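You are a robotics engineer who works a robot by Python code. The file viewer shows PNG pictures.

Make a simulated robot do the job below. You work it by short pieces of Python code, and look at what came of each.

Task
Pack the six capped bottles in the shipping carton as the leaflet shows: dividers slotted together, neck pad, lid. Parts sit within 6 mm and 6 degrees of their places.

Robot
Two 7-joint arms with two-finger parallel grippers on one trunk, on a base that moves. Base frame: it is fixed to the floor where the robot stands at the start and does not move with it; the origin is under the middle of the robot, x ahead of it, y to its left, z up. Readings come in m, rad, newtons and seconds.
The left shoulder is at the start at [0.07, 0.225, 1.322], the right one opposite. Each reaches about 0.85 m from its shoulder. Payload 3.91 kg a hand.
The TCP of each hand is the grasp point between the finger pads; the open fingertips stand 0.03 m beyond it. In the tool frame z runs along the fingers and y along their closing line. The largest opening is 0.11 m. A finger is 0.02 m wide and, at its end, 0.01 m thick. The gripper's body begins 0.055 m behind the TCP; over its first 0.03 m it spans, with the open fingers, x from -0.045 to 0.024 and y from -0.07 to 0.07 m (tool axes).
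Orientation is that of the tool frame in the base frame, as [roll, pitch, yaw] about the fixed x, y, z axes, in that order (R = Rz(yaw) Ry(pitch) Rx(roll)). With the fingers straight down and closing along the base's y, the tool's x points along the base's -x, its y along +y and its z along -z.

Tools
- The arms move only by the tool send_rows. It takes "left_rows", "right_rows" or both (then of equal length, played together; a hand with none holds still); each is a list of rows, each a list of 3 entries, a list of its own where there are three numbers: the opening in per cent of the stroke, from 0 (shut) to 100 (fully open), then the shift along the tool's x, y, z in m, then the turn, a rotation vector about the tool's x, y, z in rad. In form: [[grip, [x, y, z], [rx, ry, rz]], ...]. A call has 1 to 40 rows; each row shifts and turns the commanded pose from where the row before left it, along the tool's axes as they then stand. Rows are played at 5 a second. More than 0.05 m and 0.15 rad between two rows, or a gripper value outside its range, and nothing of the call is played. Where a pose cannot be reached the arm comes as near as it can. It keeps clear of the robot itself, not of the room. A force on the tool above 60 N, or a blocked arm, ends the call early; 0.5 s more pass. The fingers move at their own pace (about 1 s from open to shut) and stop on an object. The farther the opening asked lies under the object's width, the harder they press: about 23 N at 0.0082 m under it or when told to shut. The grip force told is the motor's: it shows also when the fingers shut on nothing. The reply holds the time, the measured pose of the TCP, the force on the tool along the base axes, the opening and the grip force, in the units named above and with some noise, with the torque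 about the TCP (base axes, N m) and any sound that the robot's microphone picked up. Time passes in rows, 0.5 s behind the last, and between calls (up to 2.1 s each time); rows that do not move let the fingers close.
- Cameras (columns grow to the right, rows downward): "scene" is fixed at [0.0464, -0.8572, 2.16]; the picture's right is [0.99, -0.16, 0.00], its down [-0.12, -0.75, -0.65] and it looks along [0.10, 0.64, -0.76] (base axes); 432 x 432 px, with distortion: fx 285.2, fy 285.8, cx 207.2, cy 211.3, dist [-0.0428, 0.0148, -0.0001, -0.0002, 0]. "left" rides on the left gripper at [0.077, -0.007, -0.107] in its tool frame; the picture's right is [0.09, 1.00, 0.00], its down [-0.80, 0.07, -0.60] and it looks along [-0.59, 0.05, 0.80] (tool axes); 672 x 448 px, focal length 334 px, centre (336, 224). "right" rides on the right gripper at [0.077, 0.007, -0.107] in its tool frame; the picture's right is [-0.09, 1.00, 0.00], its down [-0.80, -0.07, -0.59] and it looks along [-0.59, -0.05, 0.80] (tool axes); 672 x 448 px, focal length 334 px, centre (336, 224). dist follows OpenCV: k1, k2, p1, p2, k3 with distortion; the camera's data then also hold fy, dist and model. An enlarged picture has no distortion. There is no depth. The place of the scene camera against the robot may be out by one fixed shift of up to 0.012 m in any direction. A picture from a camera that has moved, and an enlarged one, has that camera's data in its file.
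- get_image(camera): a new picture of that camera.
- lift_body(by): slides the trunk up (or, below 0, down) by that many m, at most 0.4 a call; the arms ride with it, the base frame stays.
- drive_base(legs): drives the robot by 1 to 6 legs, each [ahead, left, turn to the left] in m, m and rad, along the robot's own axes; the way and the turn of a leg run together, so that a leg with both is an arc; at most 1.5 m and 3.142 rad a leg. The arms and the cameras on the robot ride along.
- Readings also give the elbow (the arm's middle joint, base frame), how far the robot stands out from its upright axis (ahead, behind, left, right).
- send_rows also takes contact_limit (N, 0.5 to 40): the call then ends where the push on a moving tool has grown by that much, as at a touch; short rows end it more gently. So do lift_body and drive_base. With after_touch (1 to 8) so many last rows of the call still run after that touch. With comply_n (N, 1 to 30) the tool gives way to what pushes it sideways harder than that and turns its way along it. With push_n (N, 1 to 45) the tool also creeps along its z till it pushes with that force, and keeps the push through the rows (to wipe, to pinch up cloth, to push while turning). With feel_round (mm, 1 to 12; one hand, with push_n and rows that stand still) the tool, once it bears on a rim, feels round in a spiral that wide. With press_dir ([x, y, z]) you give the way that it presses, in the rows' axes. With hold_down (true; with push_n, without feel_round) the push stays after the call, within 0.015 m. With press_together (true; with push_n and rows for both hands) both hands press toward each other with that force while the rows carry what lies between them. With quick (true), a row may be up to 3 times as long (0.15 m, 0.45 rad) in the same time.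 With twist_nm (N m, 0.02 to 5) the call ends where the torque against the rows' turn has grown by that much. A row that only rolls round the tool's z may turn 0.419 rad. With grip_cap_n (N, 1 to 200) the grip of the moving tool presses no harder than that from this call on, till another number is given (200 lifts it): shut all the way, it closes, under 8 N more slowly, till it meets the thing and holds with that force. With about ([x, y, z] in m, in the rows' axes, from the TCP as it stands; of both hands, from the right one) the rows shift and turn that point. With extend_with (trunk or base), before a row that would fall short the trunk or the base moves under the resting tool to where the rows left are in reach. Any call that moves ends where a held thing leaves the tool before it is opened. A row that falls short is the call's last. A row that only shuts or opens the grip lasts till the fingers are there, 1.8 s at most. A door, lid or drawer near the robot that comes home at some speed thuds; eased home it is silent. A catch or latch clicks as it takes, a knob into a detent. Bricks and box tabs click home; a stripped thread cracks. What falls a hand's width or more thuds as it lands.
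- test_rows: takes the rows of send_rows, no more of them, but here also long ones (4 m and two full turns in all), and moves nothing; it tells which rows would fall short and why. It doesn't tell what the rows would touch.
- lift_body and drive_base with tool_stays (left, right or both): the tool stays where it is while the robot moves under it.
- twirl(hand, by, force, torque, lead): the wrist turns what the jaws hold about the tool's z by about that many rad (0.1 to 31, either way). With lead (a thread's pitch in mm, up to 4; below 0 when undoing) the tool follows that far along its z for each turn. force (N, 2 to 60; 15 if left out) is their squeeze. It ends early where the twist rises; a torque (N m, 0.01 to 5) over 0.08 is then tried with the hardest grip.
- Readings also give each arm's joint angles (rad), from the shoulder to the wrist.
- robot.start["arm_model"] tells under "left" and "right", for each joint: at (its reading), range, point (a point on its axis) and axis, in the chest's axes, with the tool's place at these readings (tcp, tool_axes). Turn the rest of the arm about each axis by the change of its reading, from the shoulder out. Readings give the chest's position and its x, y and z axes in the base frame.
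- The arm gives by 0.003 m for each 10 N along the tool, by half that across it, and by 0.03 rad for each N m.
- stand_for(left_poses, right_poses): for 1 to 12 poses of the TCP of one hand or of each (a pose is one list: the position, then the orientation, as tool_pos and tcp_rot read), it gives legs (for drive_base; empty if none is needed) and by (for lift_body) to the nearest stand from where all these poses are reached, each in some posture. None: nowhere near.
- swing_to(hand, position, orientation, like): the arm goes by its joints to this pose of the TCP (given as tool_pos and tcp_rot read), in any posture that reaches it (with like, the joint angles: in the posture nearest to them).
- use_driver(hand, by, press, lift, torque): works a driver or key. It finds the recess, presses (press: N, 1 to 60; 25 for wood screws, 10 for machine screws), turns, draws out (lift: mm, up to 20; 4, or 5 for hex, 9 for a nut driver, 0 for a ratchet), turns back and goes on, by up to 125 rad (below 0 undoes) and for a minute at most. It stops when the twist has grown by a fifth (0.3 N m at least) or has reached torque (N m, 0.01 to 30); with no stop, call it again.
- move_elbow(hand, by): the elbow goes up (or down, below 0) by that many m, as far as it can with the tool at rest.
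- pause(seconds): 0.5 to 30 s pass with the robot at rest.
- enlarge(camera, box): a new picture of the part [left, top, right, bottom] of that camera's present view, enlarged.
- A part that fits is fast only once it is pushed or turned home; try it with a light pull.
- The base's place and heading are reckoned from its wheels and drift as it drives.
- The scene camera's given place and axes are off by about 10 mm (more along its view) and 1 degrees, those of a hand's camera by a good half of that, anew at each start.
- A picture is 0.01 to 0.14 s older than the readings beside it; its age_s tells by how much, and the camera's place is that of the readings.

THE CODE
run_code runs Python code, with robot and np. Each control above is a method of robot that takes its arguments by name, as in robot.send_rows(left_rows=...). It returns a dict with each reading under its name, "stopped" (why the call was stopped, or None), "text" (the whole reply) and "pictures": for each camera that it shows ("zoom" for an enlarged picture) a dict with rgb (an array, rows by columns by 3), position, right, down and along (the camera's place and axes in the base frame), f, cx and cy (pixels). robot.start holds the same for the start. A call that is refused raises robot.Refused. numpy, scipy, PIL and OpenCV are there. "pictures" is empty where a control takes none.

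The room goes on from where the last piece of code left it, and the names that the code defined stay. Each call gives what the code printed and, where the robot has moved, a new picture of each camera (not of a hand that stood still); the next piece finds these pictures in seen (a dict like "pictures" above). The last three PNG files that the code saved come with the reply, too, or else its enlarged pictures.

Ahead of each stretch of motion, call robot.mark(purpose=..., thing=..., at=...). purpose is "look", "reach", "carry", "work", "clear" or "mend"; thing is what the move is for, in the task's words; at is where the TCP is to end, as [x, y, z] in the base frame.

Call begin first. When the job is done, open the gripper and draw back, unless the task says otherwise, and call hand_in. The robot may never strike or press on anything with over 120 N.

Request:
begin()

```text
The code runs in /workdir/runs/start0.
time_s: 0.0
left_tool_pos: [0.3951, 0.2638, 1.2943]
left_tcp_rot: [-3.141, -0.003, -3.141]
left_force: [-0.2, 0.5, -0.2]
left_torque: [-0.02, 0.01, 0.01]
left_opening: 0.11
left_gripper_force: 0.0
left_joint angles: [-0.14, 2.471, 0.559, 2.023, -1.319, 0.908, 2.48]
left_elbow: [0.1213, 0.4063, 1.5568]
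right_tool_pos: [0.3664, -0.0821, 1.2909]
right_tcp_rot: [-3.141, 0.0, -3.141]
right_force: [-0.4, -0.5, 0.6]
right_torque: [0.02, -0.01, 0.03]
right_opening: 0.1099
right_gripper_force: 0.1
right_joint angles: [2.505, 0.501, -1.801, 1.997, -1.461, 0.833, 3.018]
right_elbow: [0.2384, -0.3501, 1.5393]
trunk travel left (down, up): [-0.817, 0.123]
robot x, y, heading: [-0.0036, 0.0006, 0.001]
stands out: [0.447, 0.265, 0.483, 0.418]
chest position: [0.0042, 0.0009, 1.3214]
chest axes: [[1.0, 0.0, -0.0031], [0.0, 1.0, -0.0006], [0.0031, 0.0006, 1.0]]
at 0 s; pictures: scene, right, left
```

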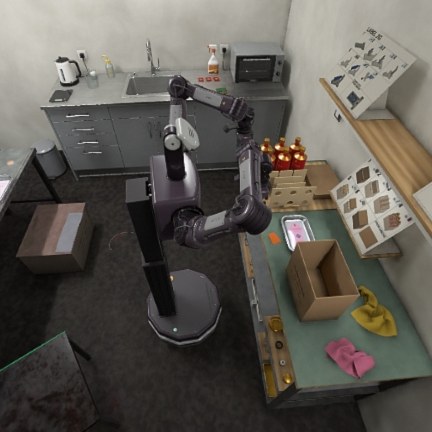

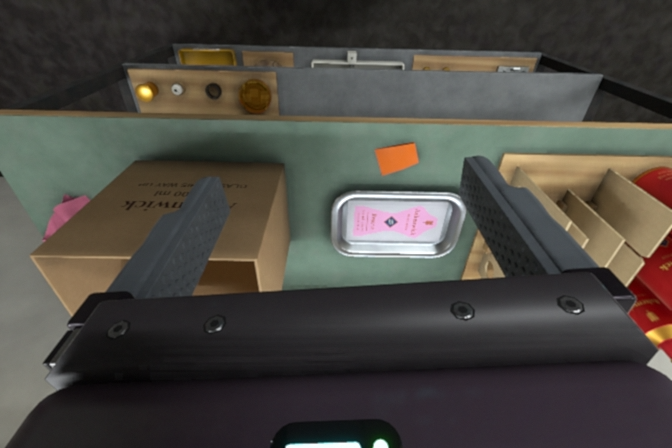

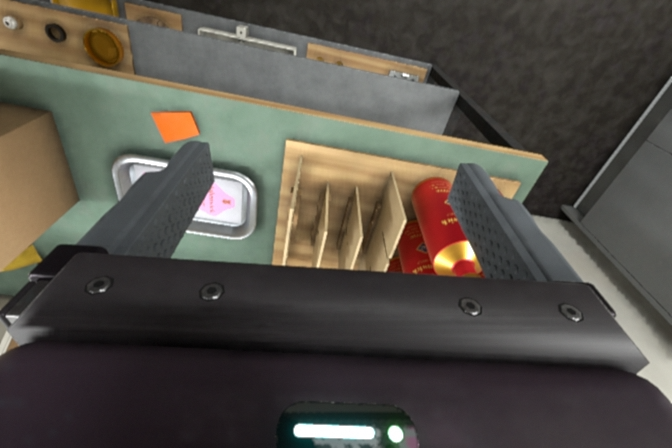

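```python
from PIL import Image
import json
print(robot.start.keys())
for k,v in robot.start['pictures'].items():
    print(k,{a:b for a,b in v.items() if a!='rgb'})
print(robot.start['arm_model'])
r=robot.enlarge(camera='scene',box=[325,155,425,255])
print(r['text'])
r=robot.enlarge(camera='scene',box=[325,20,425,120])
r=robot.enlarge(camera='scene',box=[245,125,345,225])
```

```text
dict_keys(['stopped', 'text', 'time_s', 'left_tool_pos', 'left_tcp_rot', 'left_force', 'left_torque', 'left_opening', 'left_gripper_force', 'left_joint angles', 'left_elbow', 'right_tool_pos', 'right_tcp_rot', 'right_force', 'right_torque', 'right_opening', 'right_gripper_force', 'right_joint angles', 'right_elbow', 'trunk travel left (down, up)', 'robot x, y, heading', 'stands out', 'chest position', 'chest axes', 'pictures', 'arm_model'])
scene {'position': array([ 0.0464, -0.8572,  2.16  ]), 'right': array([ 0.987 , -0.1607,  0.    ]), 'down': array([-0.1221, -0.7499, -0.6502]), 'along': array([ 0.1045,  0.6418, -0.7597]), 'f': 285.2, 'cx': 207.2, 'cy': 211.3, 'fy': 285.8, 'dist': array([-0.0428,  0.0148, -0.0001, -0.0002,  0.    ]), 'model': 'radial', 'age_s': 0.093}
right {'position': array([ 0.29  , -0.0738,  1.3977]), 'right': array([ 8.830e-02,  9.961e-01, -2.000e-04]), 'down': array([ 0.8006, -0.0709,  0.5949]), 'along': array([ 0.5926, -0.0527, -0.8038]), 'f': 333.8, 'cx': 336.0, 'cy': 224.0, 'age_s': 0.041}
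left {'position': array([0.317 , 0.2569, 1.4011]), 'right': array([-0.0877,  0.9961, -0.0017]), 'down': array([0.8011, 0.0716, 0.5941]), 'along': array([ 0.592 ,  0.0507, -0.8044]), 'f': 333.8, 'cx': 336.0, 'cy': 224.0, 'age_s': 0.025}
{'left': {'at': [-0.1398, 2.47174, 0.55763, 2.02196, -1.31877, 0.90722, 2.48081], 'range': [[-1.15192, 2.96706], [-0.40143, 2.56563], [-2.56563, 2.56563], [0.03491, 2.51327], [-1.46608, 1.46608], [-2.00713, 2.00713], [-3.00197, 3.00197]], 'point': [[0.0659, 0.1542, 0.0005], [0.0659, 0.2242, 0.0005], [0.0755, 0.28, 0.0705], [0.1156, 0.402, 0.2378], [0.3391, 0.226, 0.2109], [0.386, 0.2623, 0.1649], [0.3863, 0.2623, 0.1099]], 'axis': [[0.0, -1.0, -0.0006], [0.9907, 0.0001, -0.1362], [-0.1068, -0.6204, -0.777], [0.4525, 0.6655, -0.5936], [-0.4821, -0.3774, -0.7907], [-0.6137, 0.7896, -0.0027], [-0.0053, -0.0008, 1.0]], 'slides': [False, False, False, False, False, False, False], 'tcp': [0.387, 0.2624, -0.0251], 'tool_axes': [[-1.0, 0.0001, -0.0053], [0.0001, 1.0, 0.0008], [0.0053, 0.0008, -1.0]]}, 'right': {'at': [2.5049, 0.50021, -1.80083, 1.99735, -1.46049, 0.83322, 3.01767], 'range': [[-1.15192, 2.96706], [-0.40143, 2.56563], [-2.56563, 2.56563], [0.03491, 2.51327], [-1.46608, 1.46608], [-2.00713, 2.00713], [-3.00197, 3.00197]], 'point': [[0.0659, -0.1558, 0.0003], [0.0659, -0.2258, 0.0003], [0.1126, -0.2691, 0.0639], [0.2309, -0.3528, 0.2172], [0.3024, -0.0762, 0.2114], [0.3577, -0.083, 0.1613], [0.358, -0.083, 0.1063]], 'axis': [[0.0, -1.0, -0.0006], [0.8059, 0.0004, -0.592], [0.5195, -0.4801, 0.7069], [-0.7199, 0.1997, 0.6647], [0.6634, -0.0837, 0.7436], [0.1236, 0.9923, 0.0014], [0.0054, 0.0007, -1.0]], 'slides': [False, False, False, False, False, False, False], 'tcp': [0.3587, -0.0829, -0.0287], 'tool_axes': [[-1.0, 0.0, -0.0054], [0.0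, 1.0, 0.0007], [0.0054, 0.0007, -1.0]]}}
4.15 times; it has an f, cx and cy of its own
at 0 s; pictures: 002_zoom.png, 003_zoom.png, 004_zoom.png
```

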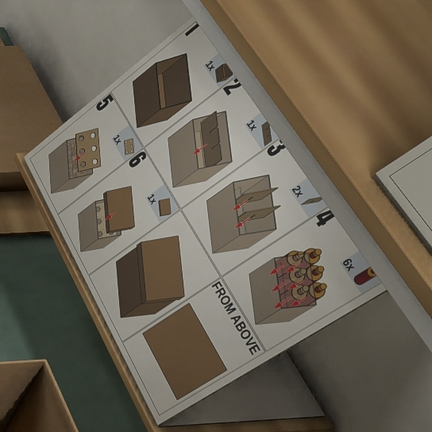

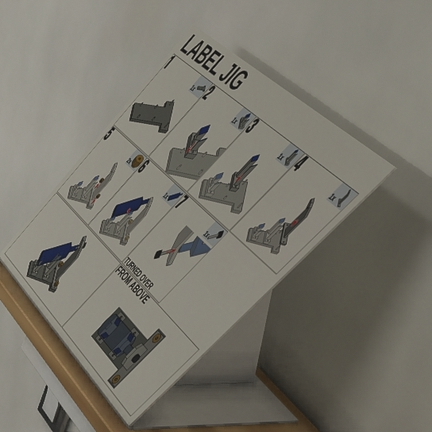

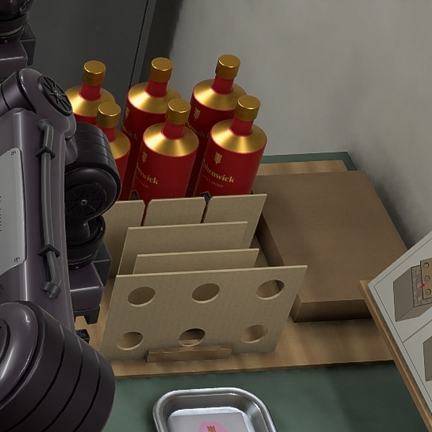

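```python
def zoom(cam,box,name=None,scale=2):
    r=robot.enlarge(camera=cam,box=box)
    p=r['pictures']['zoom']
    if name:
        im=Image.fromarray(p['rgb']); im=im.resize((int(im.width*scale),int(im.height*scale)),Image.LANCZOS); im.save(name)
    return p
z1=zoom('scene',[345,155,400,210],'a.png')
z2=zoom('scene',[365,190,420,245],'b.png')
z3=zoom('scene',[328,170,383,225],'c.png')
```

```text
at 0 s; pictures: a.png, b.png, c.png
```

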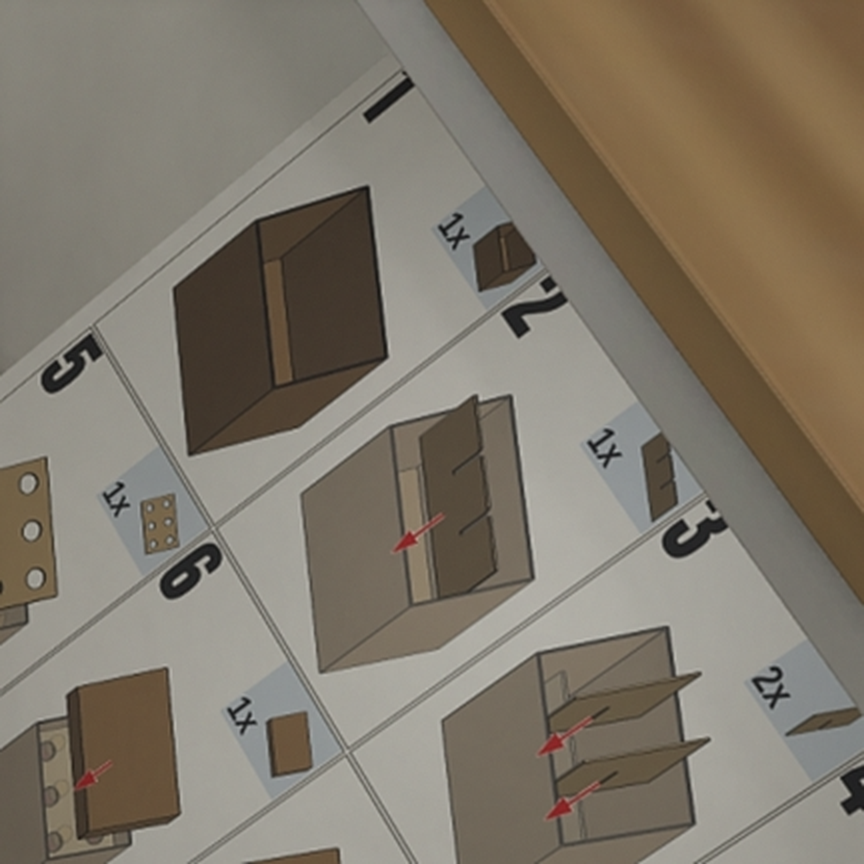

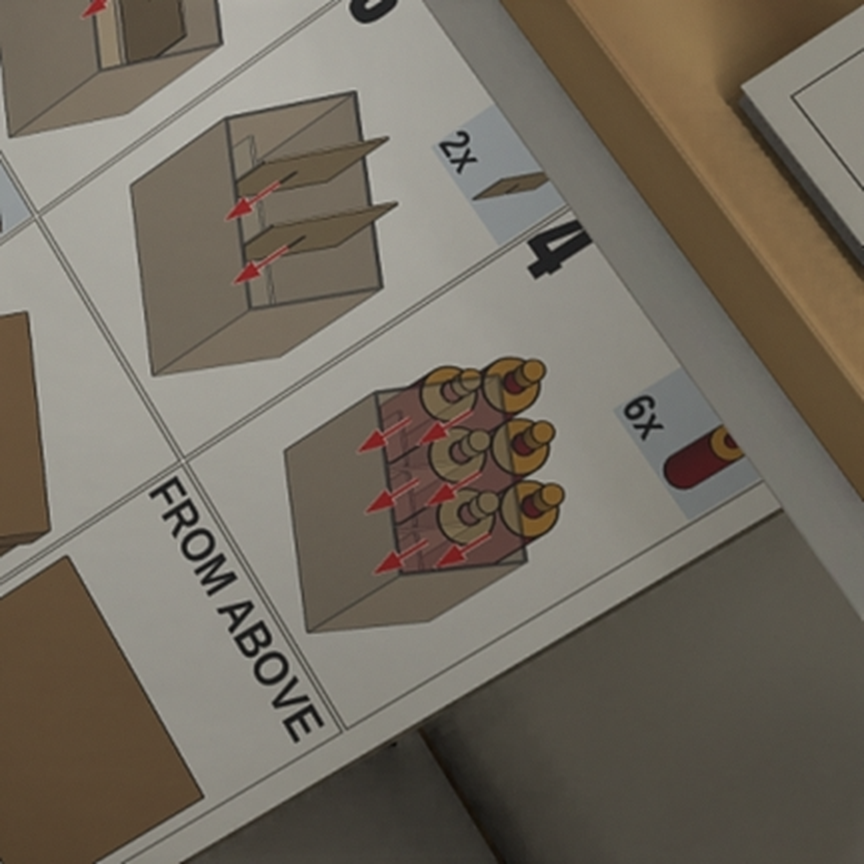

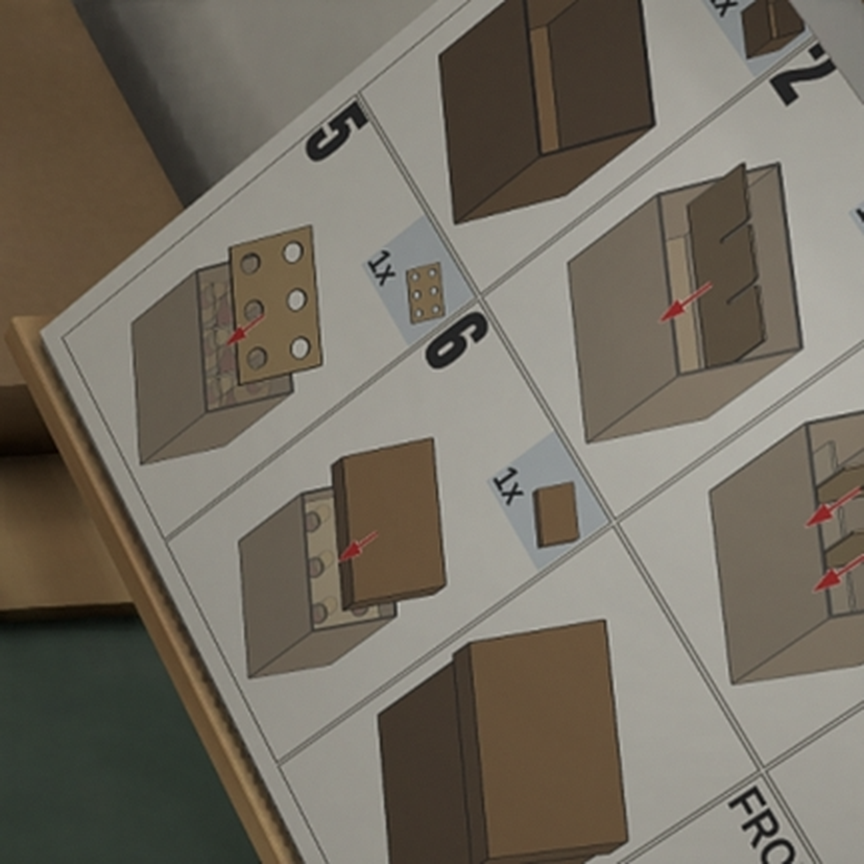

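```python
z1=zoom('scene',[280,230,372,322],'a.png')
z2=zoom('scene',[255,160,320,225],'b.png')
z3=zoom('scene',[290,150,350,210],'c.png')
```

```text
at 0 s; pictures: a.png, b.png, c.png
```

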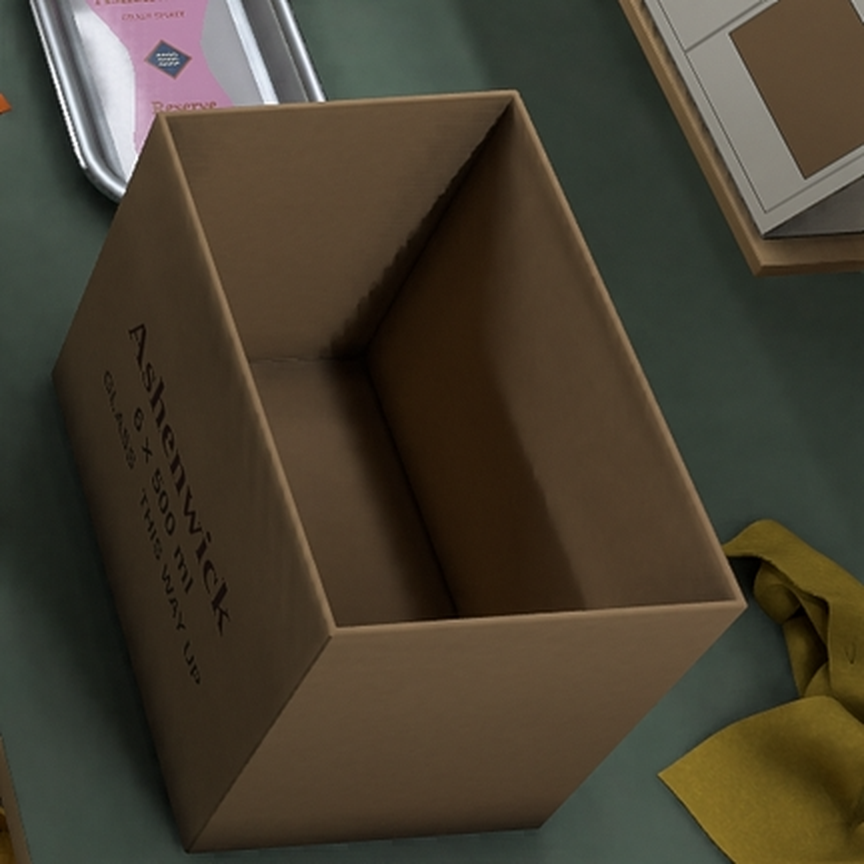

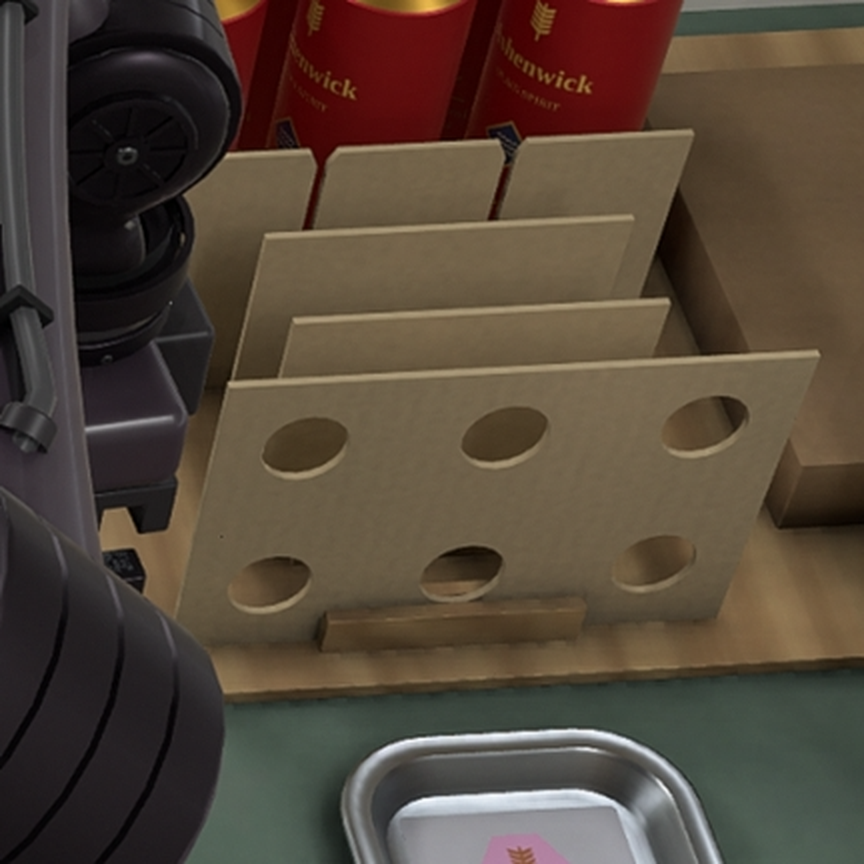

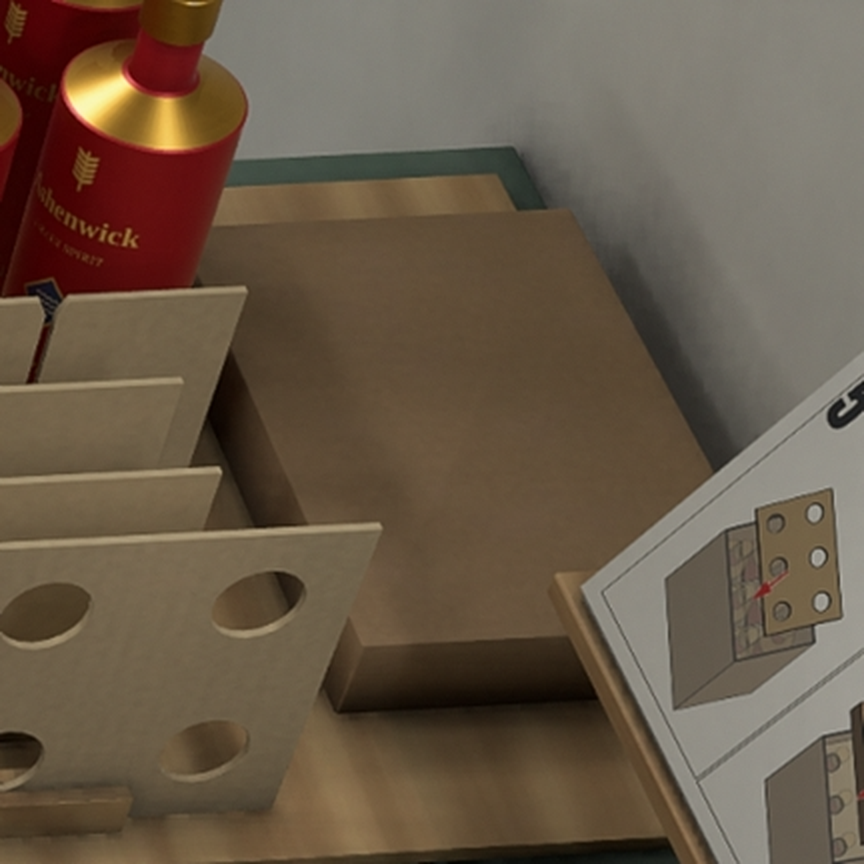

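```python
z4=zoom('left',[260,120,500,280],'a.png',1.6)
z5=zoom('right',[440,130,672,285],'b.png',1.6)
z6=zoom('right',[20,130,300,317],'c.png',1.6)
```

```text
at 0 s; pictures: a.png, b.png, c.png
```

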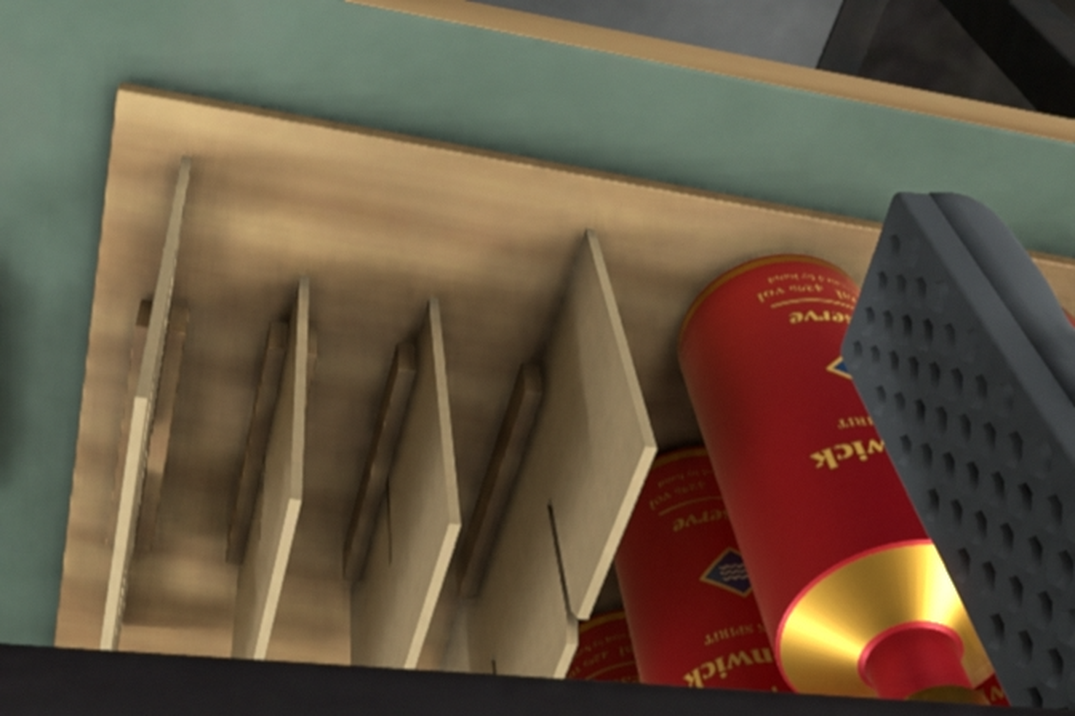

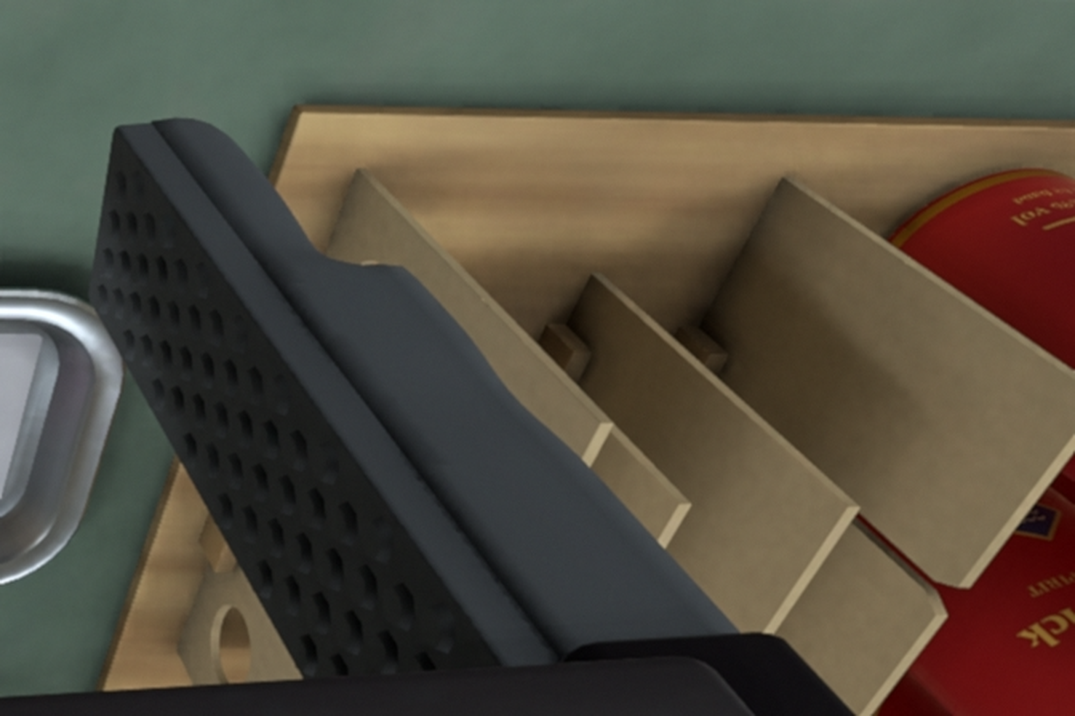

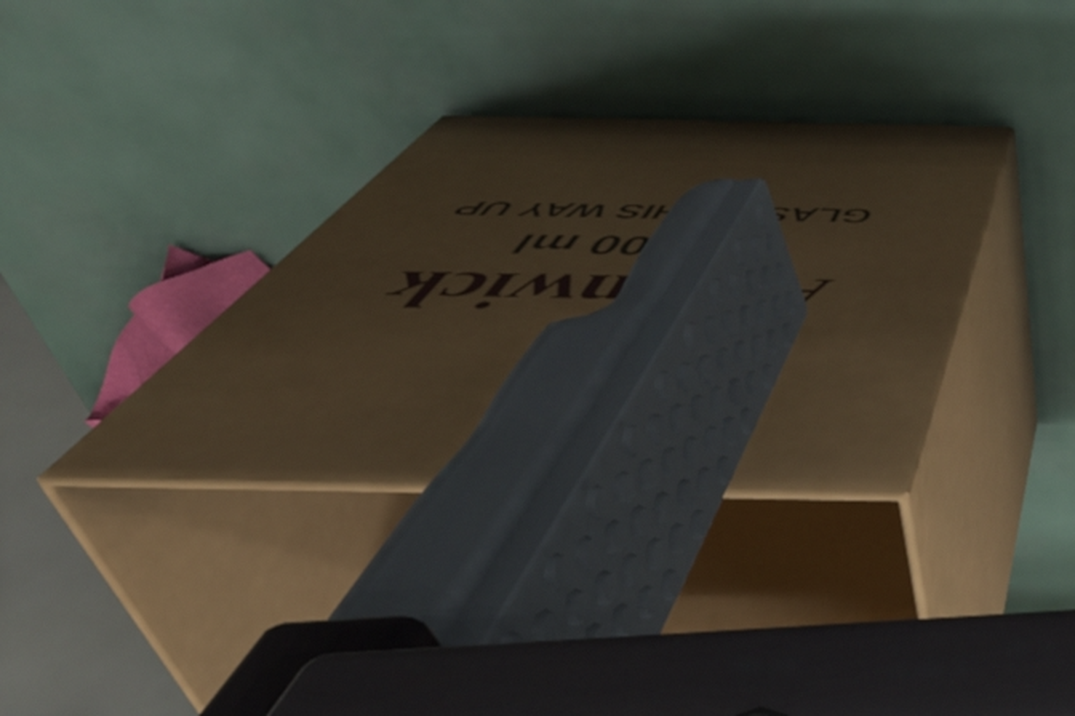

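```python
import cv2
from scipy.spatial.transform import Rotation as Rot
from scipy.optimize import least_squares
np.set_printoptions(precision=4,suppress=True,linewidth=150)
def ray(p,u,v,s=1.0):
    u=(u+0.5)/s-0.5; v=(v+0.5)/s-0.5
    fy=p.get('fy',p['f'])
    x=(u-p['cx'])/p['f']; y=(v-p['cy'])/fy
    if 'dist' in p and p['dist'] is not None and np.any(p['dist']):
        K=np.array([[p['f'],0,p['cx']],[0,fy,p['cy']],[0,0,1]])
        x,y=cv2.undistortPoints(np.array([[[u,v]]],float),K,np.array(p['dist']))[0,0]
    d=np.array(p['right'])*x+np.array(p['down'])*y+np.array(p['along'])
    return np.array(p['position'],float),d/np.linalg.norm(d)
def proj(p,X,s=1.0):
    X=np.atleast_2d(X)-np.array(p['position'])
    c=np.stack([X@p['right'],X@p['down'],X@p['along']],1)
    x=c[:,0]/c[:,2]; y=c[:,1]/c[:,2]
    if 'dist' in p and p['dist'] is not None and np.any(p['dist']):
        k1,k2,p1,p2,k3=p['dist']; r2=x*x+y*y; f=1+k1*r2+k2*r2**2+k3*r2**3
        x,y=x*f+2*p1*x*y+p2*(r2+2*x*x), y*f+p1*(r2+2*y*y)+2*p2*x*y
    u=x*p['f']+p['cx']; v=y*p.get('fy',p['f'])+p['cy']
    return np.stack([(u+0.5)*s-0.5,(v+0.5)*s-0.5],1)
def tri(*rays):
    A=np.zeros((3,3));b=np.zeros(3)
    for o,d in rays:
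        M=np.eye(3)-np.outer(d,d);A+=M;b+=M@o
    X=np.linalg.solve(A,b)
    e=[np.linalg.norm((np.eye(3)-np.outer(d,d))@(X-o)) for o,d in rays]
    return X,np.array(e)
def onz(r,z):
    o,d=r; return o+d*(z-o[2])/d[2]
for z in (z1,z2,z4): print({a:b for a,b in z.items() if a!='rgb'},z['rgb'].shape)
print('carton top near-left',tri(ray(z1,158,113,2),ray(z6,908,494,1.6)))
print('carton top near-right',tri(ray(z1,331,636,2),ray(z6,38,480,1.6)))
print('carton bot near-left',tri(ray(z1,53,374,2),ray(z6,1015,128,1.6)))
print('carton bot near-right',tri(ray(z1,187,852,2),ray(z6,444,116,1.6)))
print('pad top near',tri(ray(z2,229,383,2),ray(z4,141,399,1.6),ray(z5,606,424,1.6)),tri(ray(z4,141,399,1.6),ray(z5,606,424,1.6)))
print('pad bot near',tri(ray(z4,186,157,1.6),ray(z5,361,169,1.6)))
print('c1 top near',tri(ray(z2,293,320,2),ray(z4,294,500,1.6),ray(z5,685,504,1.6)),tri(ray(z4,294,500,1.6),ray(z5,685,504,1.6)))
print('c2 top near',tri(ray(z2,266,236,2),ray(z4,454,525,1.6),ray(z5,853,508,1.6)),tri(ray(z4,454,525,1.6),ray(z5,853,508,1.6)))
print('c2 bot near',tri(ray(z4,433,297,1.6),ray(z5,595,274,1.6)))
print('long bot near',tri(ray(z4,589,230,1.6),ray(z5,786,177,1.6)))
print('board corner',tri(ray(z4,120,87,1.6),ray(z5,298,107,1.6)))
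```

```text
{'position': array([ 0.0464, -0.8572,  2.16  ]), 'right': array([ 0.987 , -0.1607,  0.    ]), 'down': array([-0.1221, -0.7499, -0.6502]), 'along': array([ 0.1045,  0.6418, -0.7597]), 'f': 1299.7, 'cx': -332.8, 'cy': -83.1, 'age_s': 0.093} (432, 432, 3)
{'position': array([ 0.0464, -0.8572,  2.16  ]), 'right': array([ 0.987 , -0.1607,  0.    ]), 'down': array([-0.1221, -0.7499, -0.6502]), 'along': array([ 0.1045,  0.6418, -0.7597]), 'f': 1872.9, 'cx': -314.5, 'cy': 340.0, 'age_s': 0.093} (432, 432, 3)
{'position': array([0.317 , 0.2569, 1.4011]), 'right': array([-0.0877,  0.9961, -0.0017]), 'down': array([0.8011, 0.0716, 0.5941]), 'along': array([ 0.592 ,  0.0507, -0.8044]), 'f': 934.6, 'cx': 212.8, 'cy': 291.2, 'age_s': 0.025} (448, 672, 3)
carton top near-left (array([ 0.5669, -0.1981,  1.0871]), array([0.002, 0.002]))
carton top near-right (array([ 0.5347, -0.4716,  1.0939]), array([0.0054, 0.0054]))
carton bot near-left (array([ 0.5693, -0.1965,  0.8192]), array([0.004, 0.004]))
carton bot near-right (array([ 0.5376, -0.4705,  0.829 ]), array([0.0073, 0.0073]))
pad top near (array([0.5887, 0.219 , 1.0188]), array([0.0077, 0.0089, 0.0085])) (array([0.5768, 0.2178, 1.0311]), array([0.0059, 0.0059]))
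pad bot near (array([0.5746, 0.2173, 0.8697]), array([0.0073, 0.0073]))
c1 top near (array([0.6384, 0.2697, 1.0004]), array([0.0071, 0.0089, 0.0088])) (array([0.625 , 0.2667, 1.0137]), array([0.0062, 0.0062]))
c2 top near (array([0.6448, 0.3254, 0.9998]), array([0.0069, 0.0087, 0.0089])) (array([0.6316, 0.3209, 1.0131]), array([0.0065, 0.0065]))
c2 bot near (array([0.6292, 0.3199, 0.8684]), array([0.008, 0.008]))
long bot near (array([0.5923, 0.3779, 0.869 ]), array([0.0074, 0.0074]))
board corner (array([0.5503, 0.1914, 0.8641]), array([0.0068, 0.0068]))
at 0 s; pictures: none, as the robot has not moved
```

```python
z7=zoom('scene',[140,220,340,420],'a.png',2.2)
z8=zoom('scene',[290,60,432,202],'b.png',2.2)
z9=zoom('scene',[255,130,315,190],'c.png',2.2)
```

```text
at 0 s; pictures: a.png, b.png, c.png
```

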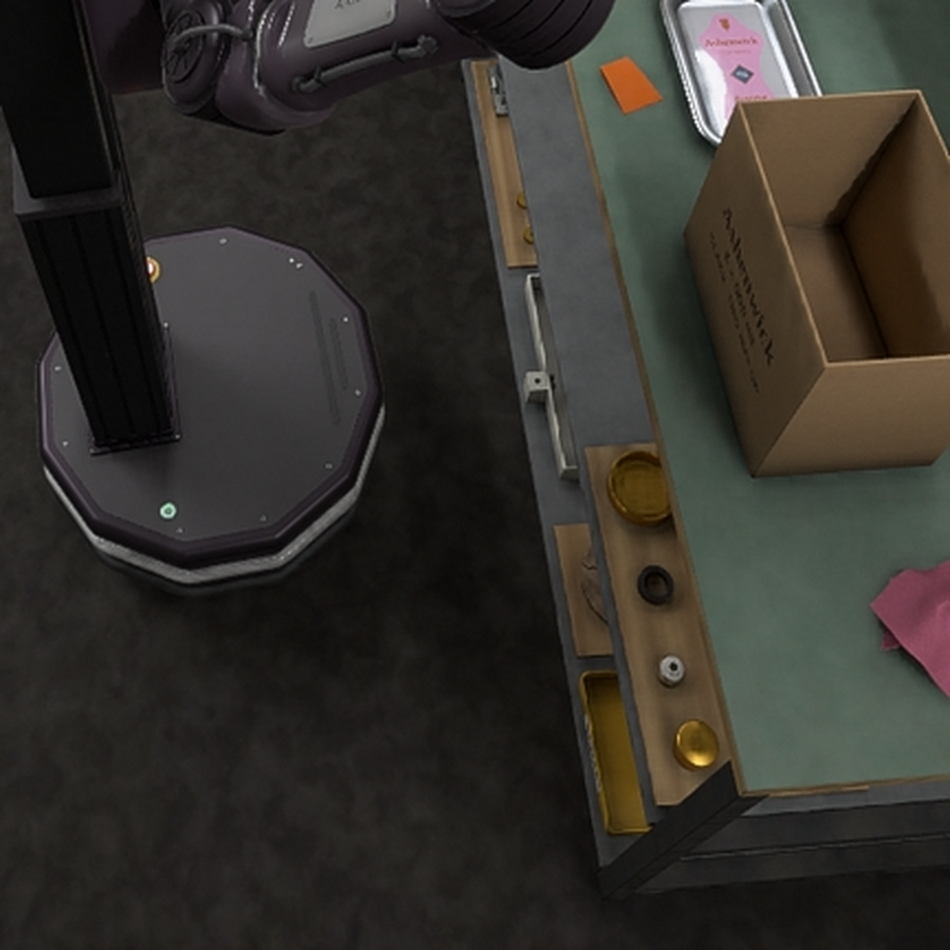

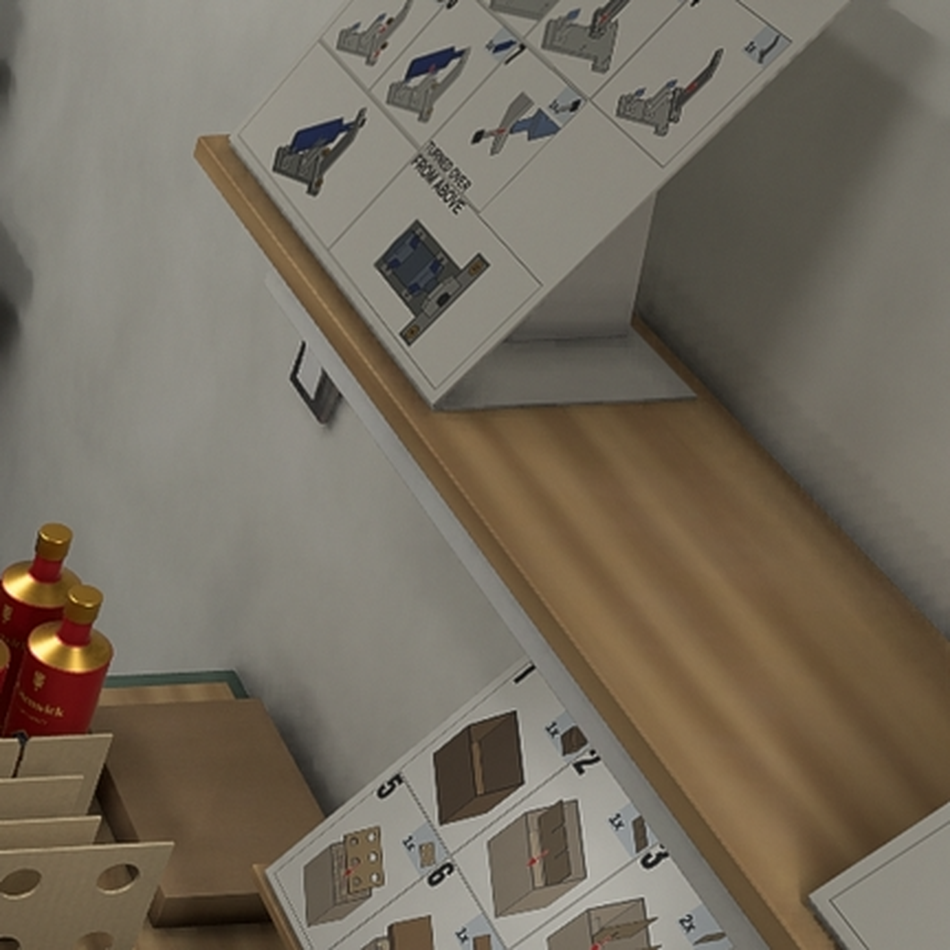

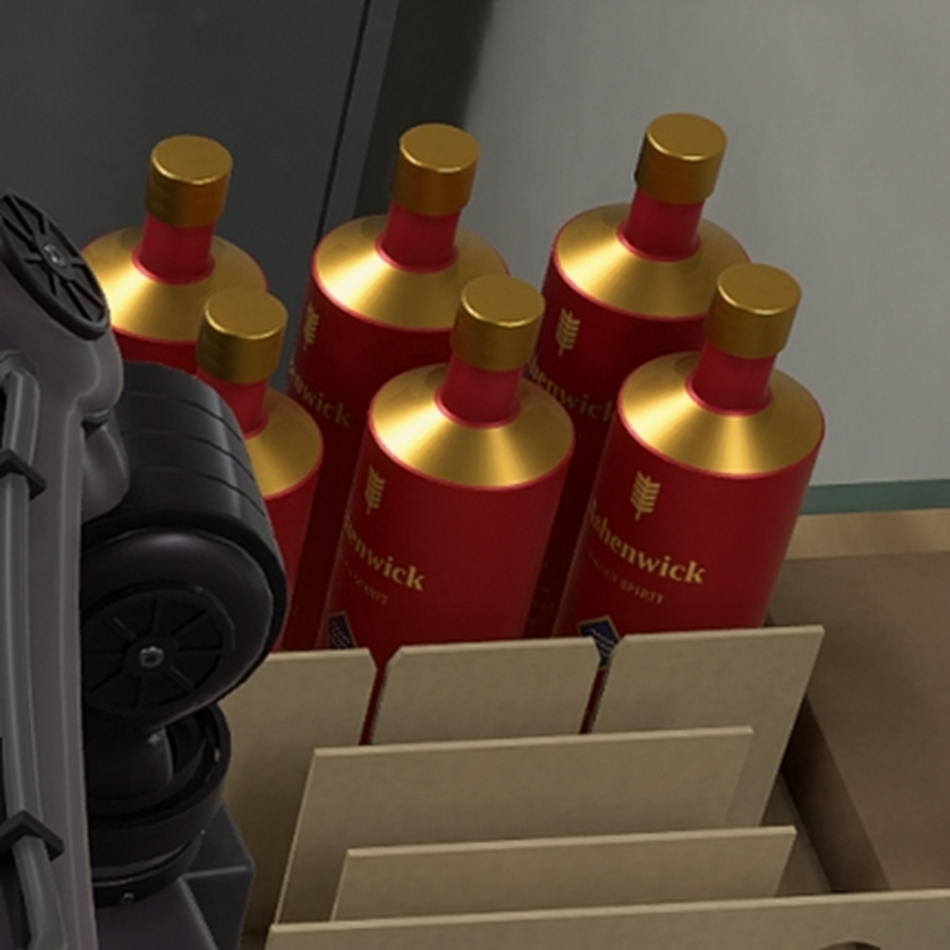

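```python
fL1=zoom('left',[130,125,250,205],'a.png',1.5)
fL2=zoom('left',[420,150,540,230],'b.png',1.5)
def Rof(rpy): return Rot.from_euler('xyz',rpy).as_matrix()
S0=robot.start
for h in ('left','right'):
    p=S0['pictures'][h]; R=Rof(S0[h+'_tcp_rot']); t=np.array(S0[h+'_tool_pos'])
    print(h,R.T@(p['position']-t),R.T@p['right'],R.T@p['down'],R.T@p['along'])
    pts=np.array([[sx*0.01,sy*0.055,0.03] for sy in(-1,1) for sx in (1,-1)])
    print(proj(p,pts@R.T+t))
Image.fromarray(S0['pictures']['left']['rgb']).resize((1344,896),Image.LANCZOS).save('c.png')
```

```text
left [ 0.0784 -0.0069 -0.1066] [0.0871 0.9962 0.0014] [-0.7994  0.0708 -0.5965] [-0.5944  0.0508  0.8026]
[[214.8134 155.8725]
 [220.1931 194.3548]
 [457.633  175.2924]
 [445.3679 211.0767]]
right [ 0.0764  0.0083 -0.1068] [-0.0889  0.996  -0.0004] [-0.8006 -0.0717 -0.5949] [-0.5926 -0.0526  0.8038]
[[210.9478 172.1991]
 [223.5654 208.4227]
 [455.063  152.2254]
 [449.9112 191.2605]]
at 0 s; pictures: a.png, b.png, c.png
```

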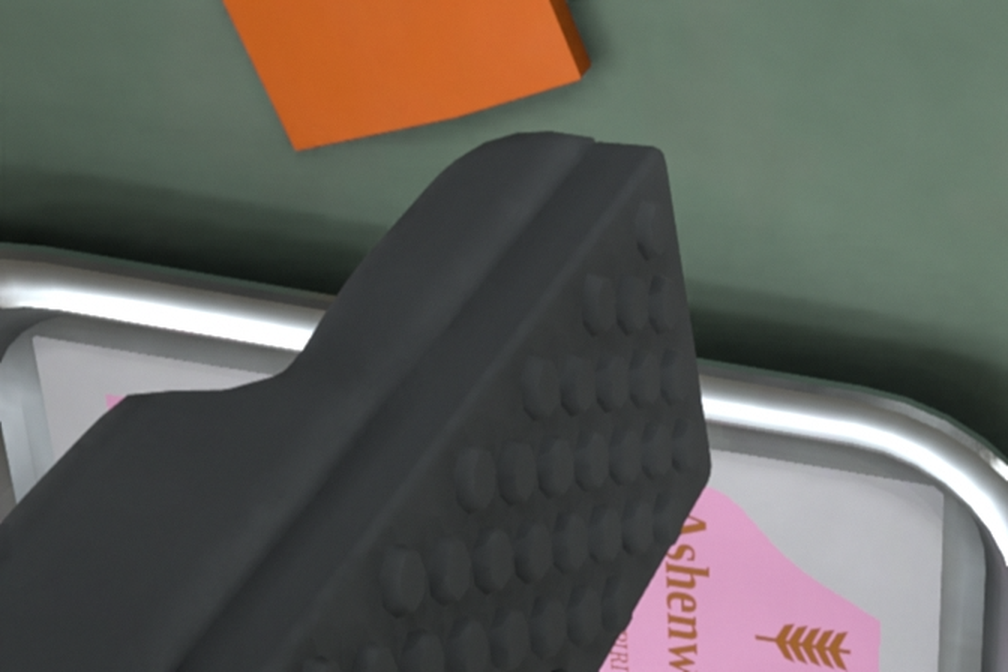

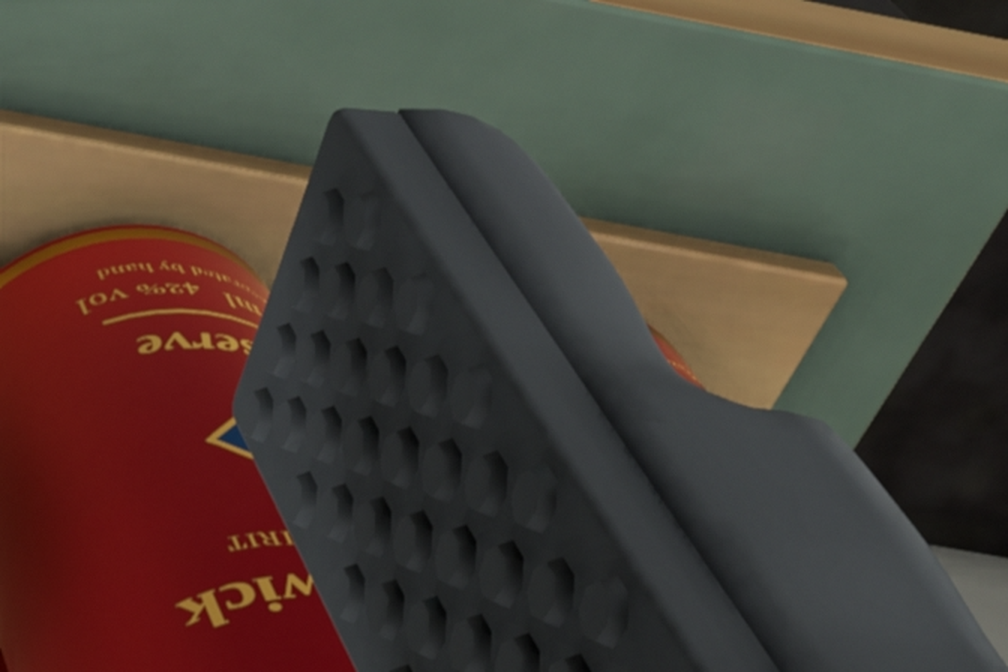

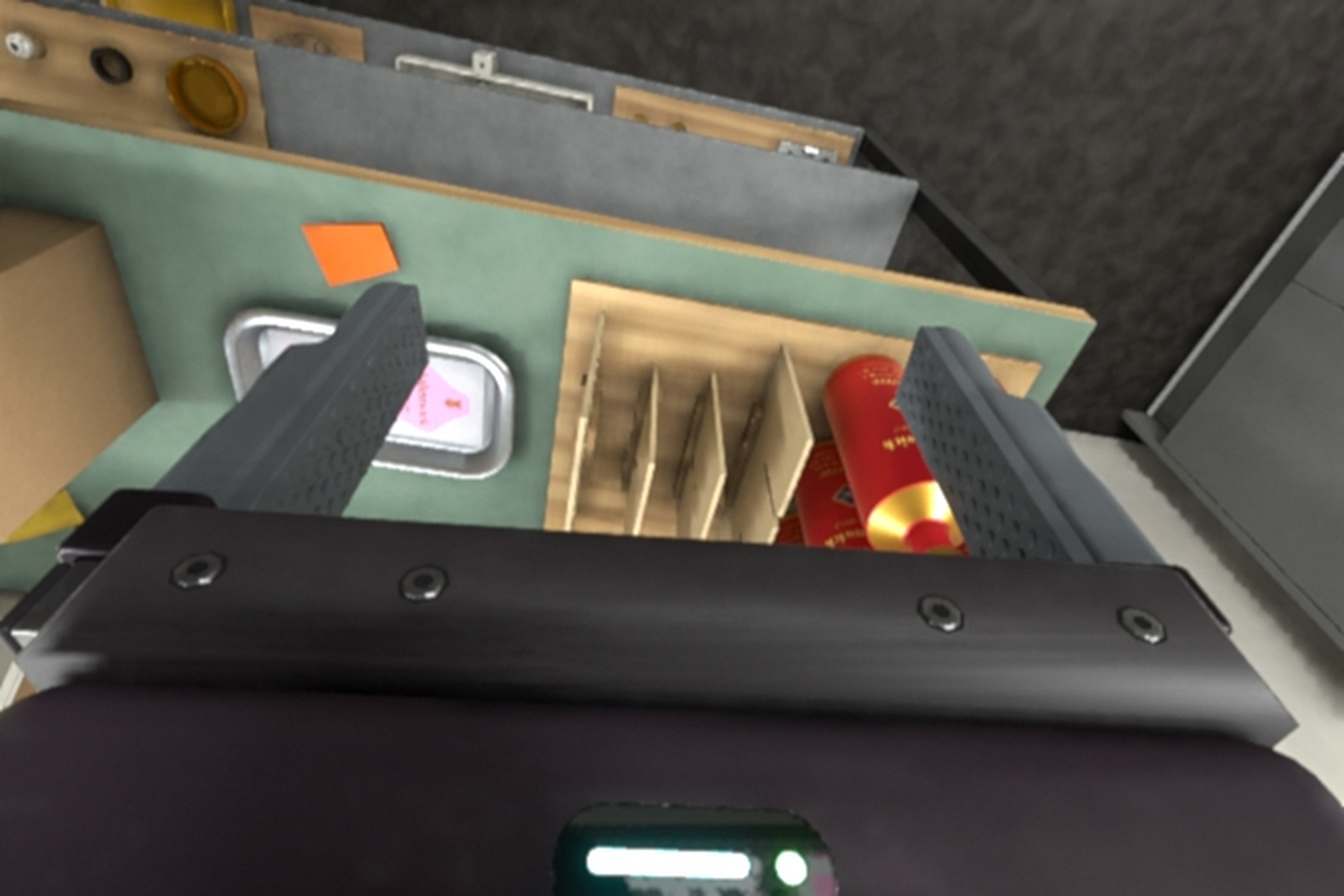

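```python
fR1=zoom('right',[140,160,260,240],'a.png',1.5)
fR2=zoom('right',[420,140,540,220],'b.png',1.5)
for i in range(4):
    r=robot.get_image(camera='left')
    print({k:v for k,v in r.items() if k not in('pictures','text')}, r['pictures']['left']['position'], r['pictures']['left']['along'])
```

```text
{'stopped': None, 'taken': ''} [0.317  0.2569 1.4011] [ 0.592   0.0507 -0.8044]
{'stopped': None, 'taken': ''} [0.317  0.2569 1.4011] [ 0.592   0.0507 -0.8044]
{'stopped': None, 'taken': ''} [0.317  0.2569 1.4011] [ 0.592   0.0507 -0.8044]
{'stopped': None, 'taken': ''} [0.317  0.2569 1.4011] [ 0.592   0.0507 -0.8044]
at 0 s; pictures: a.png, b.png
```

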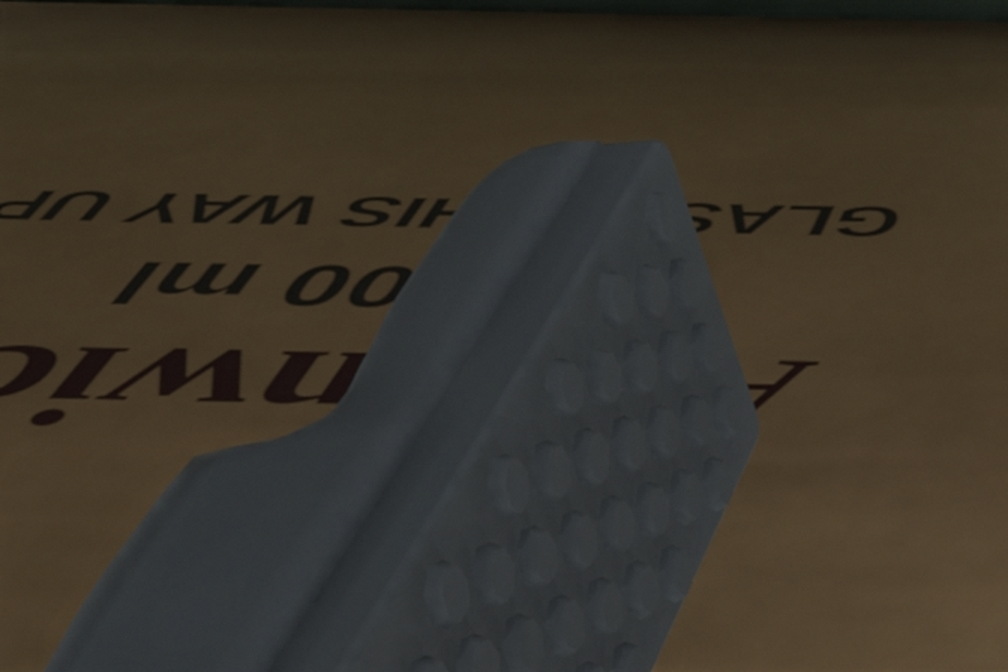

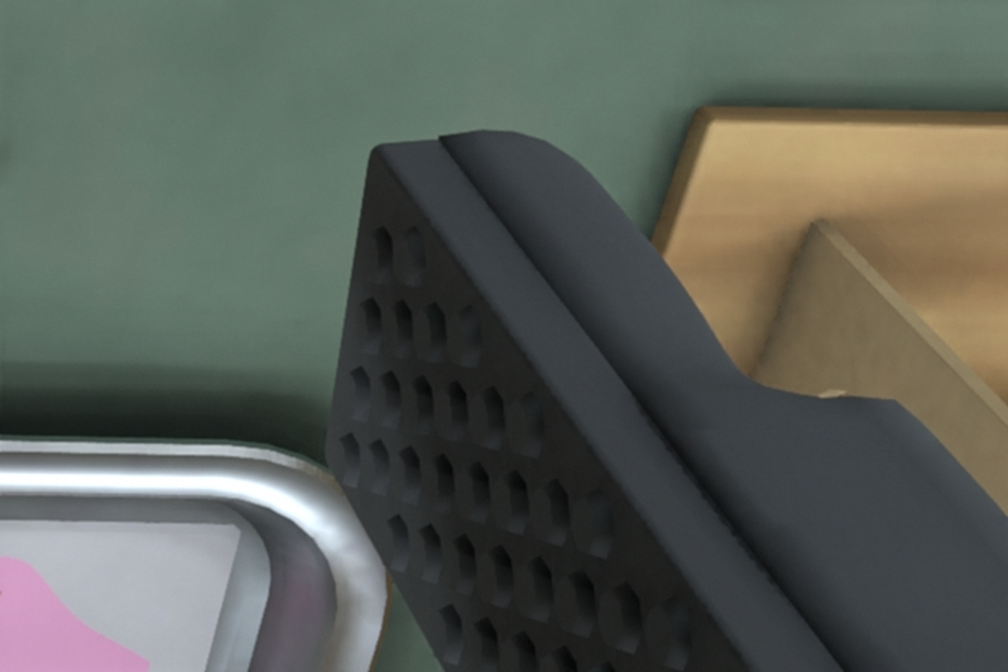

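```python
def mosaic(cam,centers,half,name,cols=3,tile=336):
    ps=[];ims=[]
    for (u,v) in centers:
        asp=1.5 if cam!='scene' else 1.0
        W,H=(672,448) if cam!='scene' else (432,432)
        l=min(max(u-half*asp,0),W-2*half*asp); t=min(max(v-half,0),H-2*half)
        p=robot.enlarge(camera=cam,box=[l,t,l+2*half*asp,t+2*half])['pictures']['zoom']
        ps.append(p)
    return ps
scr={'left':[(99,285),(211,291),(470,306),(571,312)],'right':[(119,328),(215,324),(462,311),(570,304)]}
scrp={}
tiles=[]
for h in scr:
    scrp[h]=mosaic(h,scr[h],38,None)
    row=[]
    for p,(u,v) in zip(scrp[h],scr[h]):
        o,d=ray(S0['pictures'][h],u,v); q=proj(p,o+d*0.1)[0]
        x0,y0=int(q[0])-100,int(q[1])-100
        p['off']=(x0,y0)
        t=p['rgb'][y0:y0+200,x0:x0+200].astype(float); t=np.clip(t*1.8,0,255).astype(np.uint8)
        row.append(t)
    tiles.append(np.hstack(row))
Image.fromarray(np.vstack(tiles)).resize((1600,800),Image.LANCZOS).save('a.png')
```

```text
at 0 s; pictures: a.png
```

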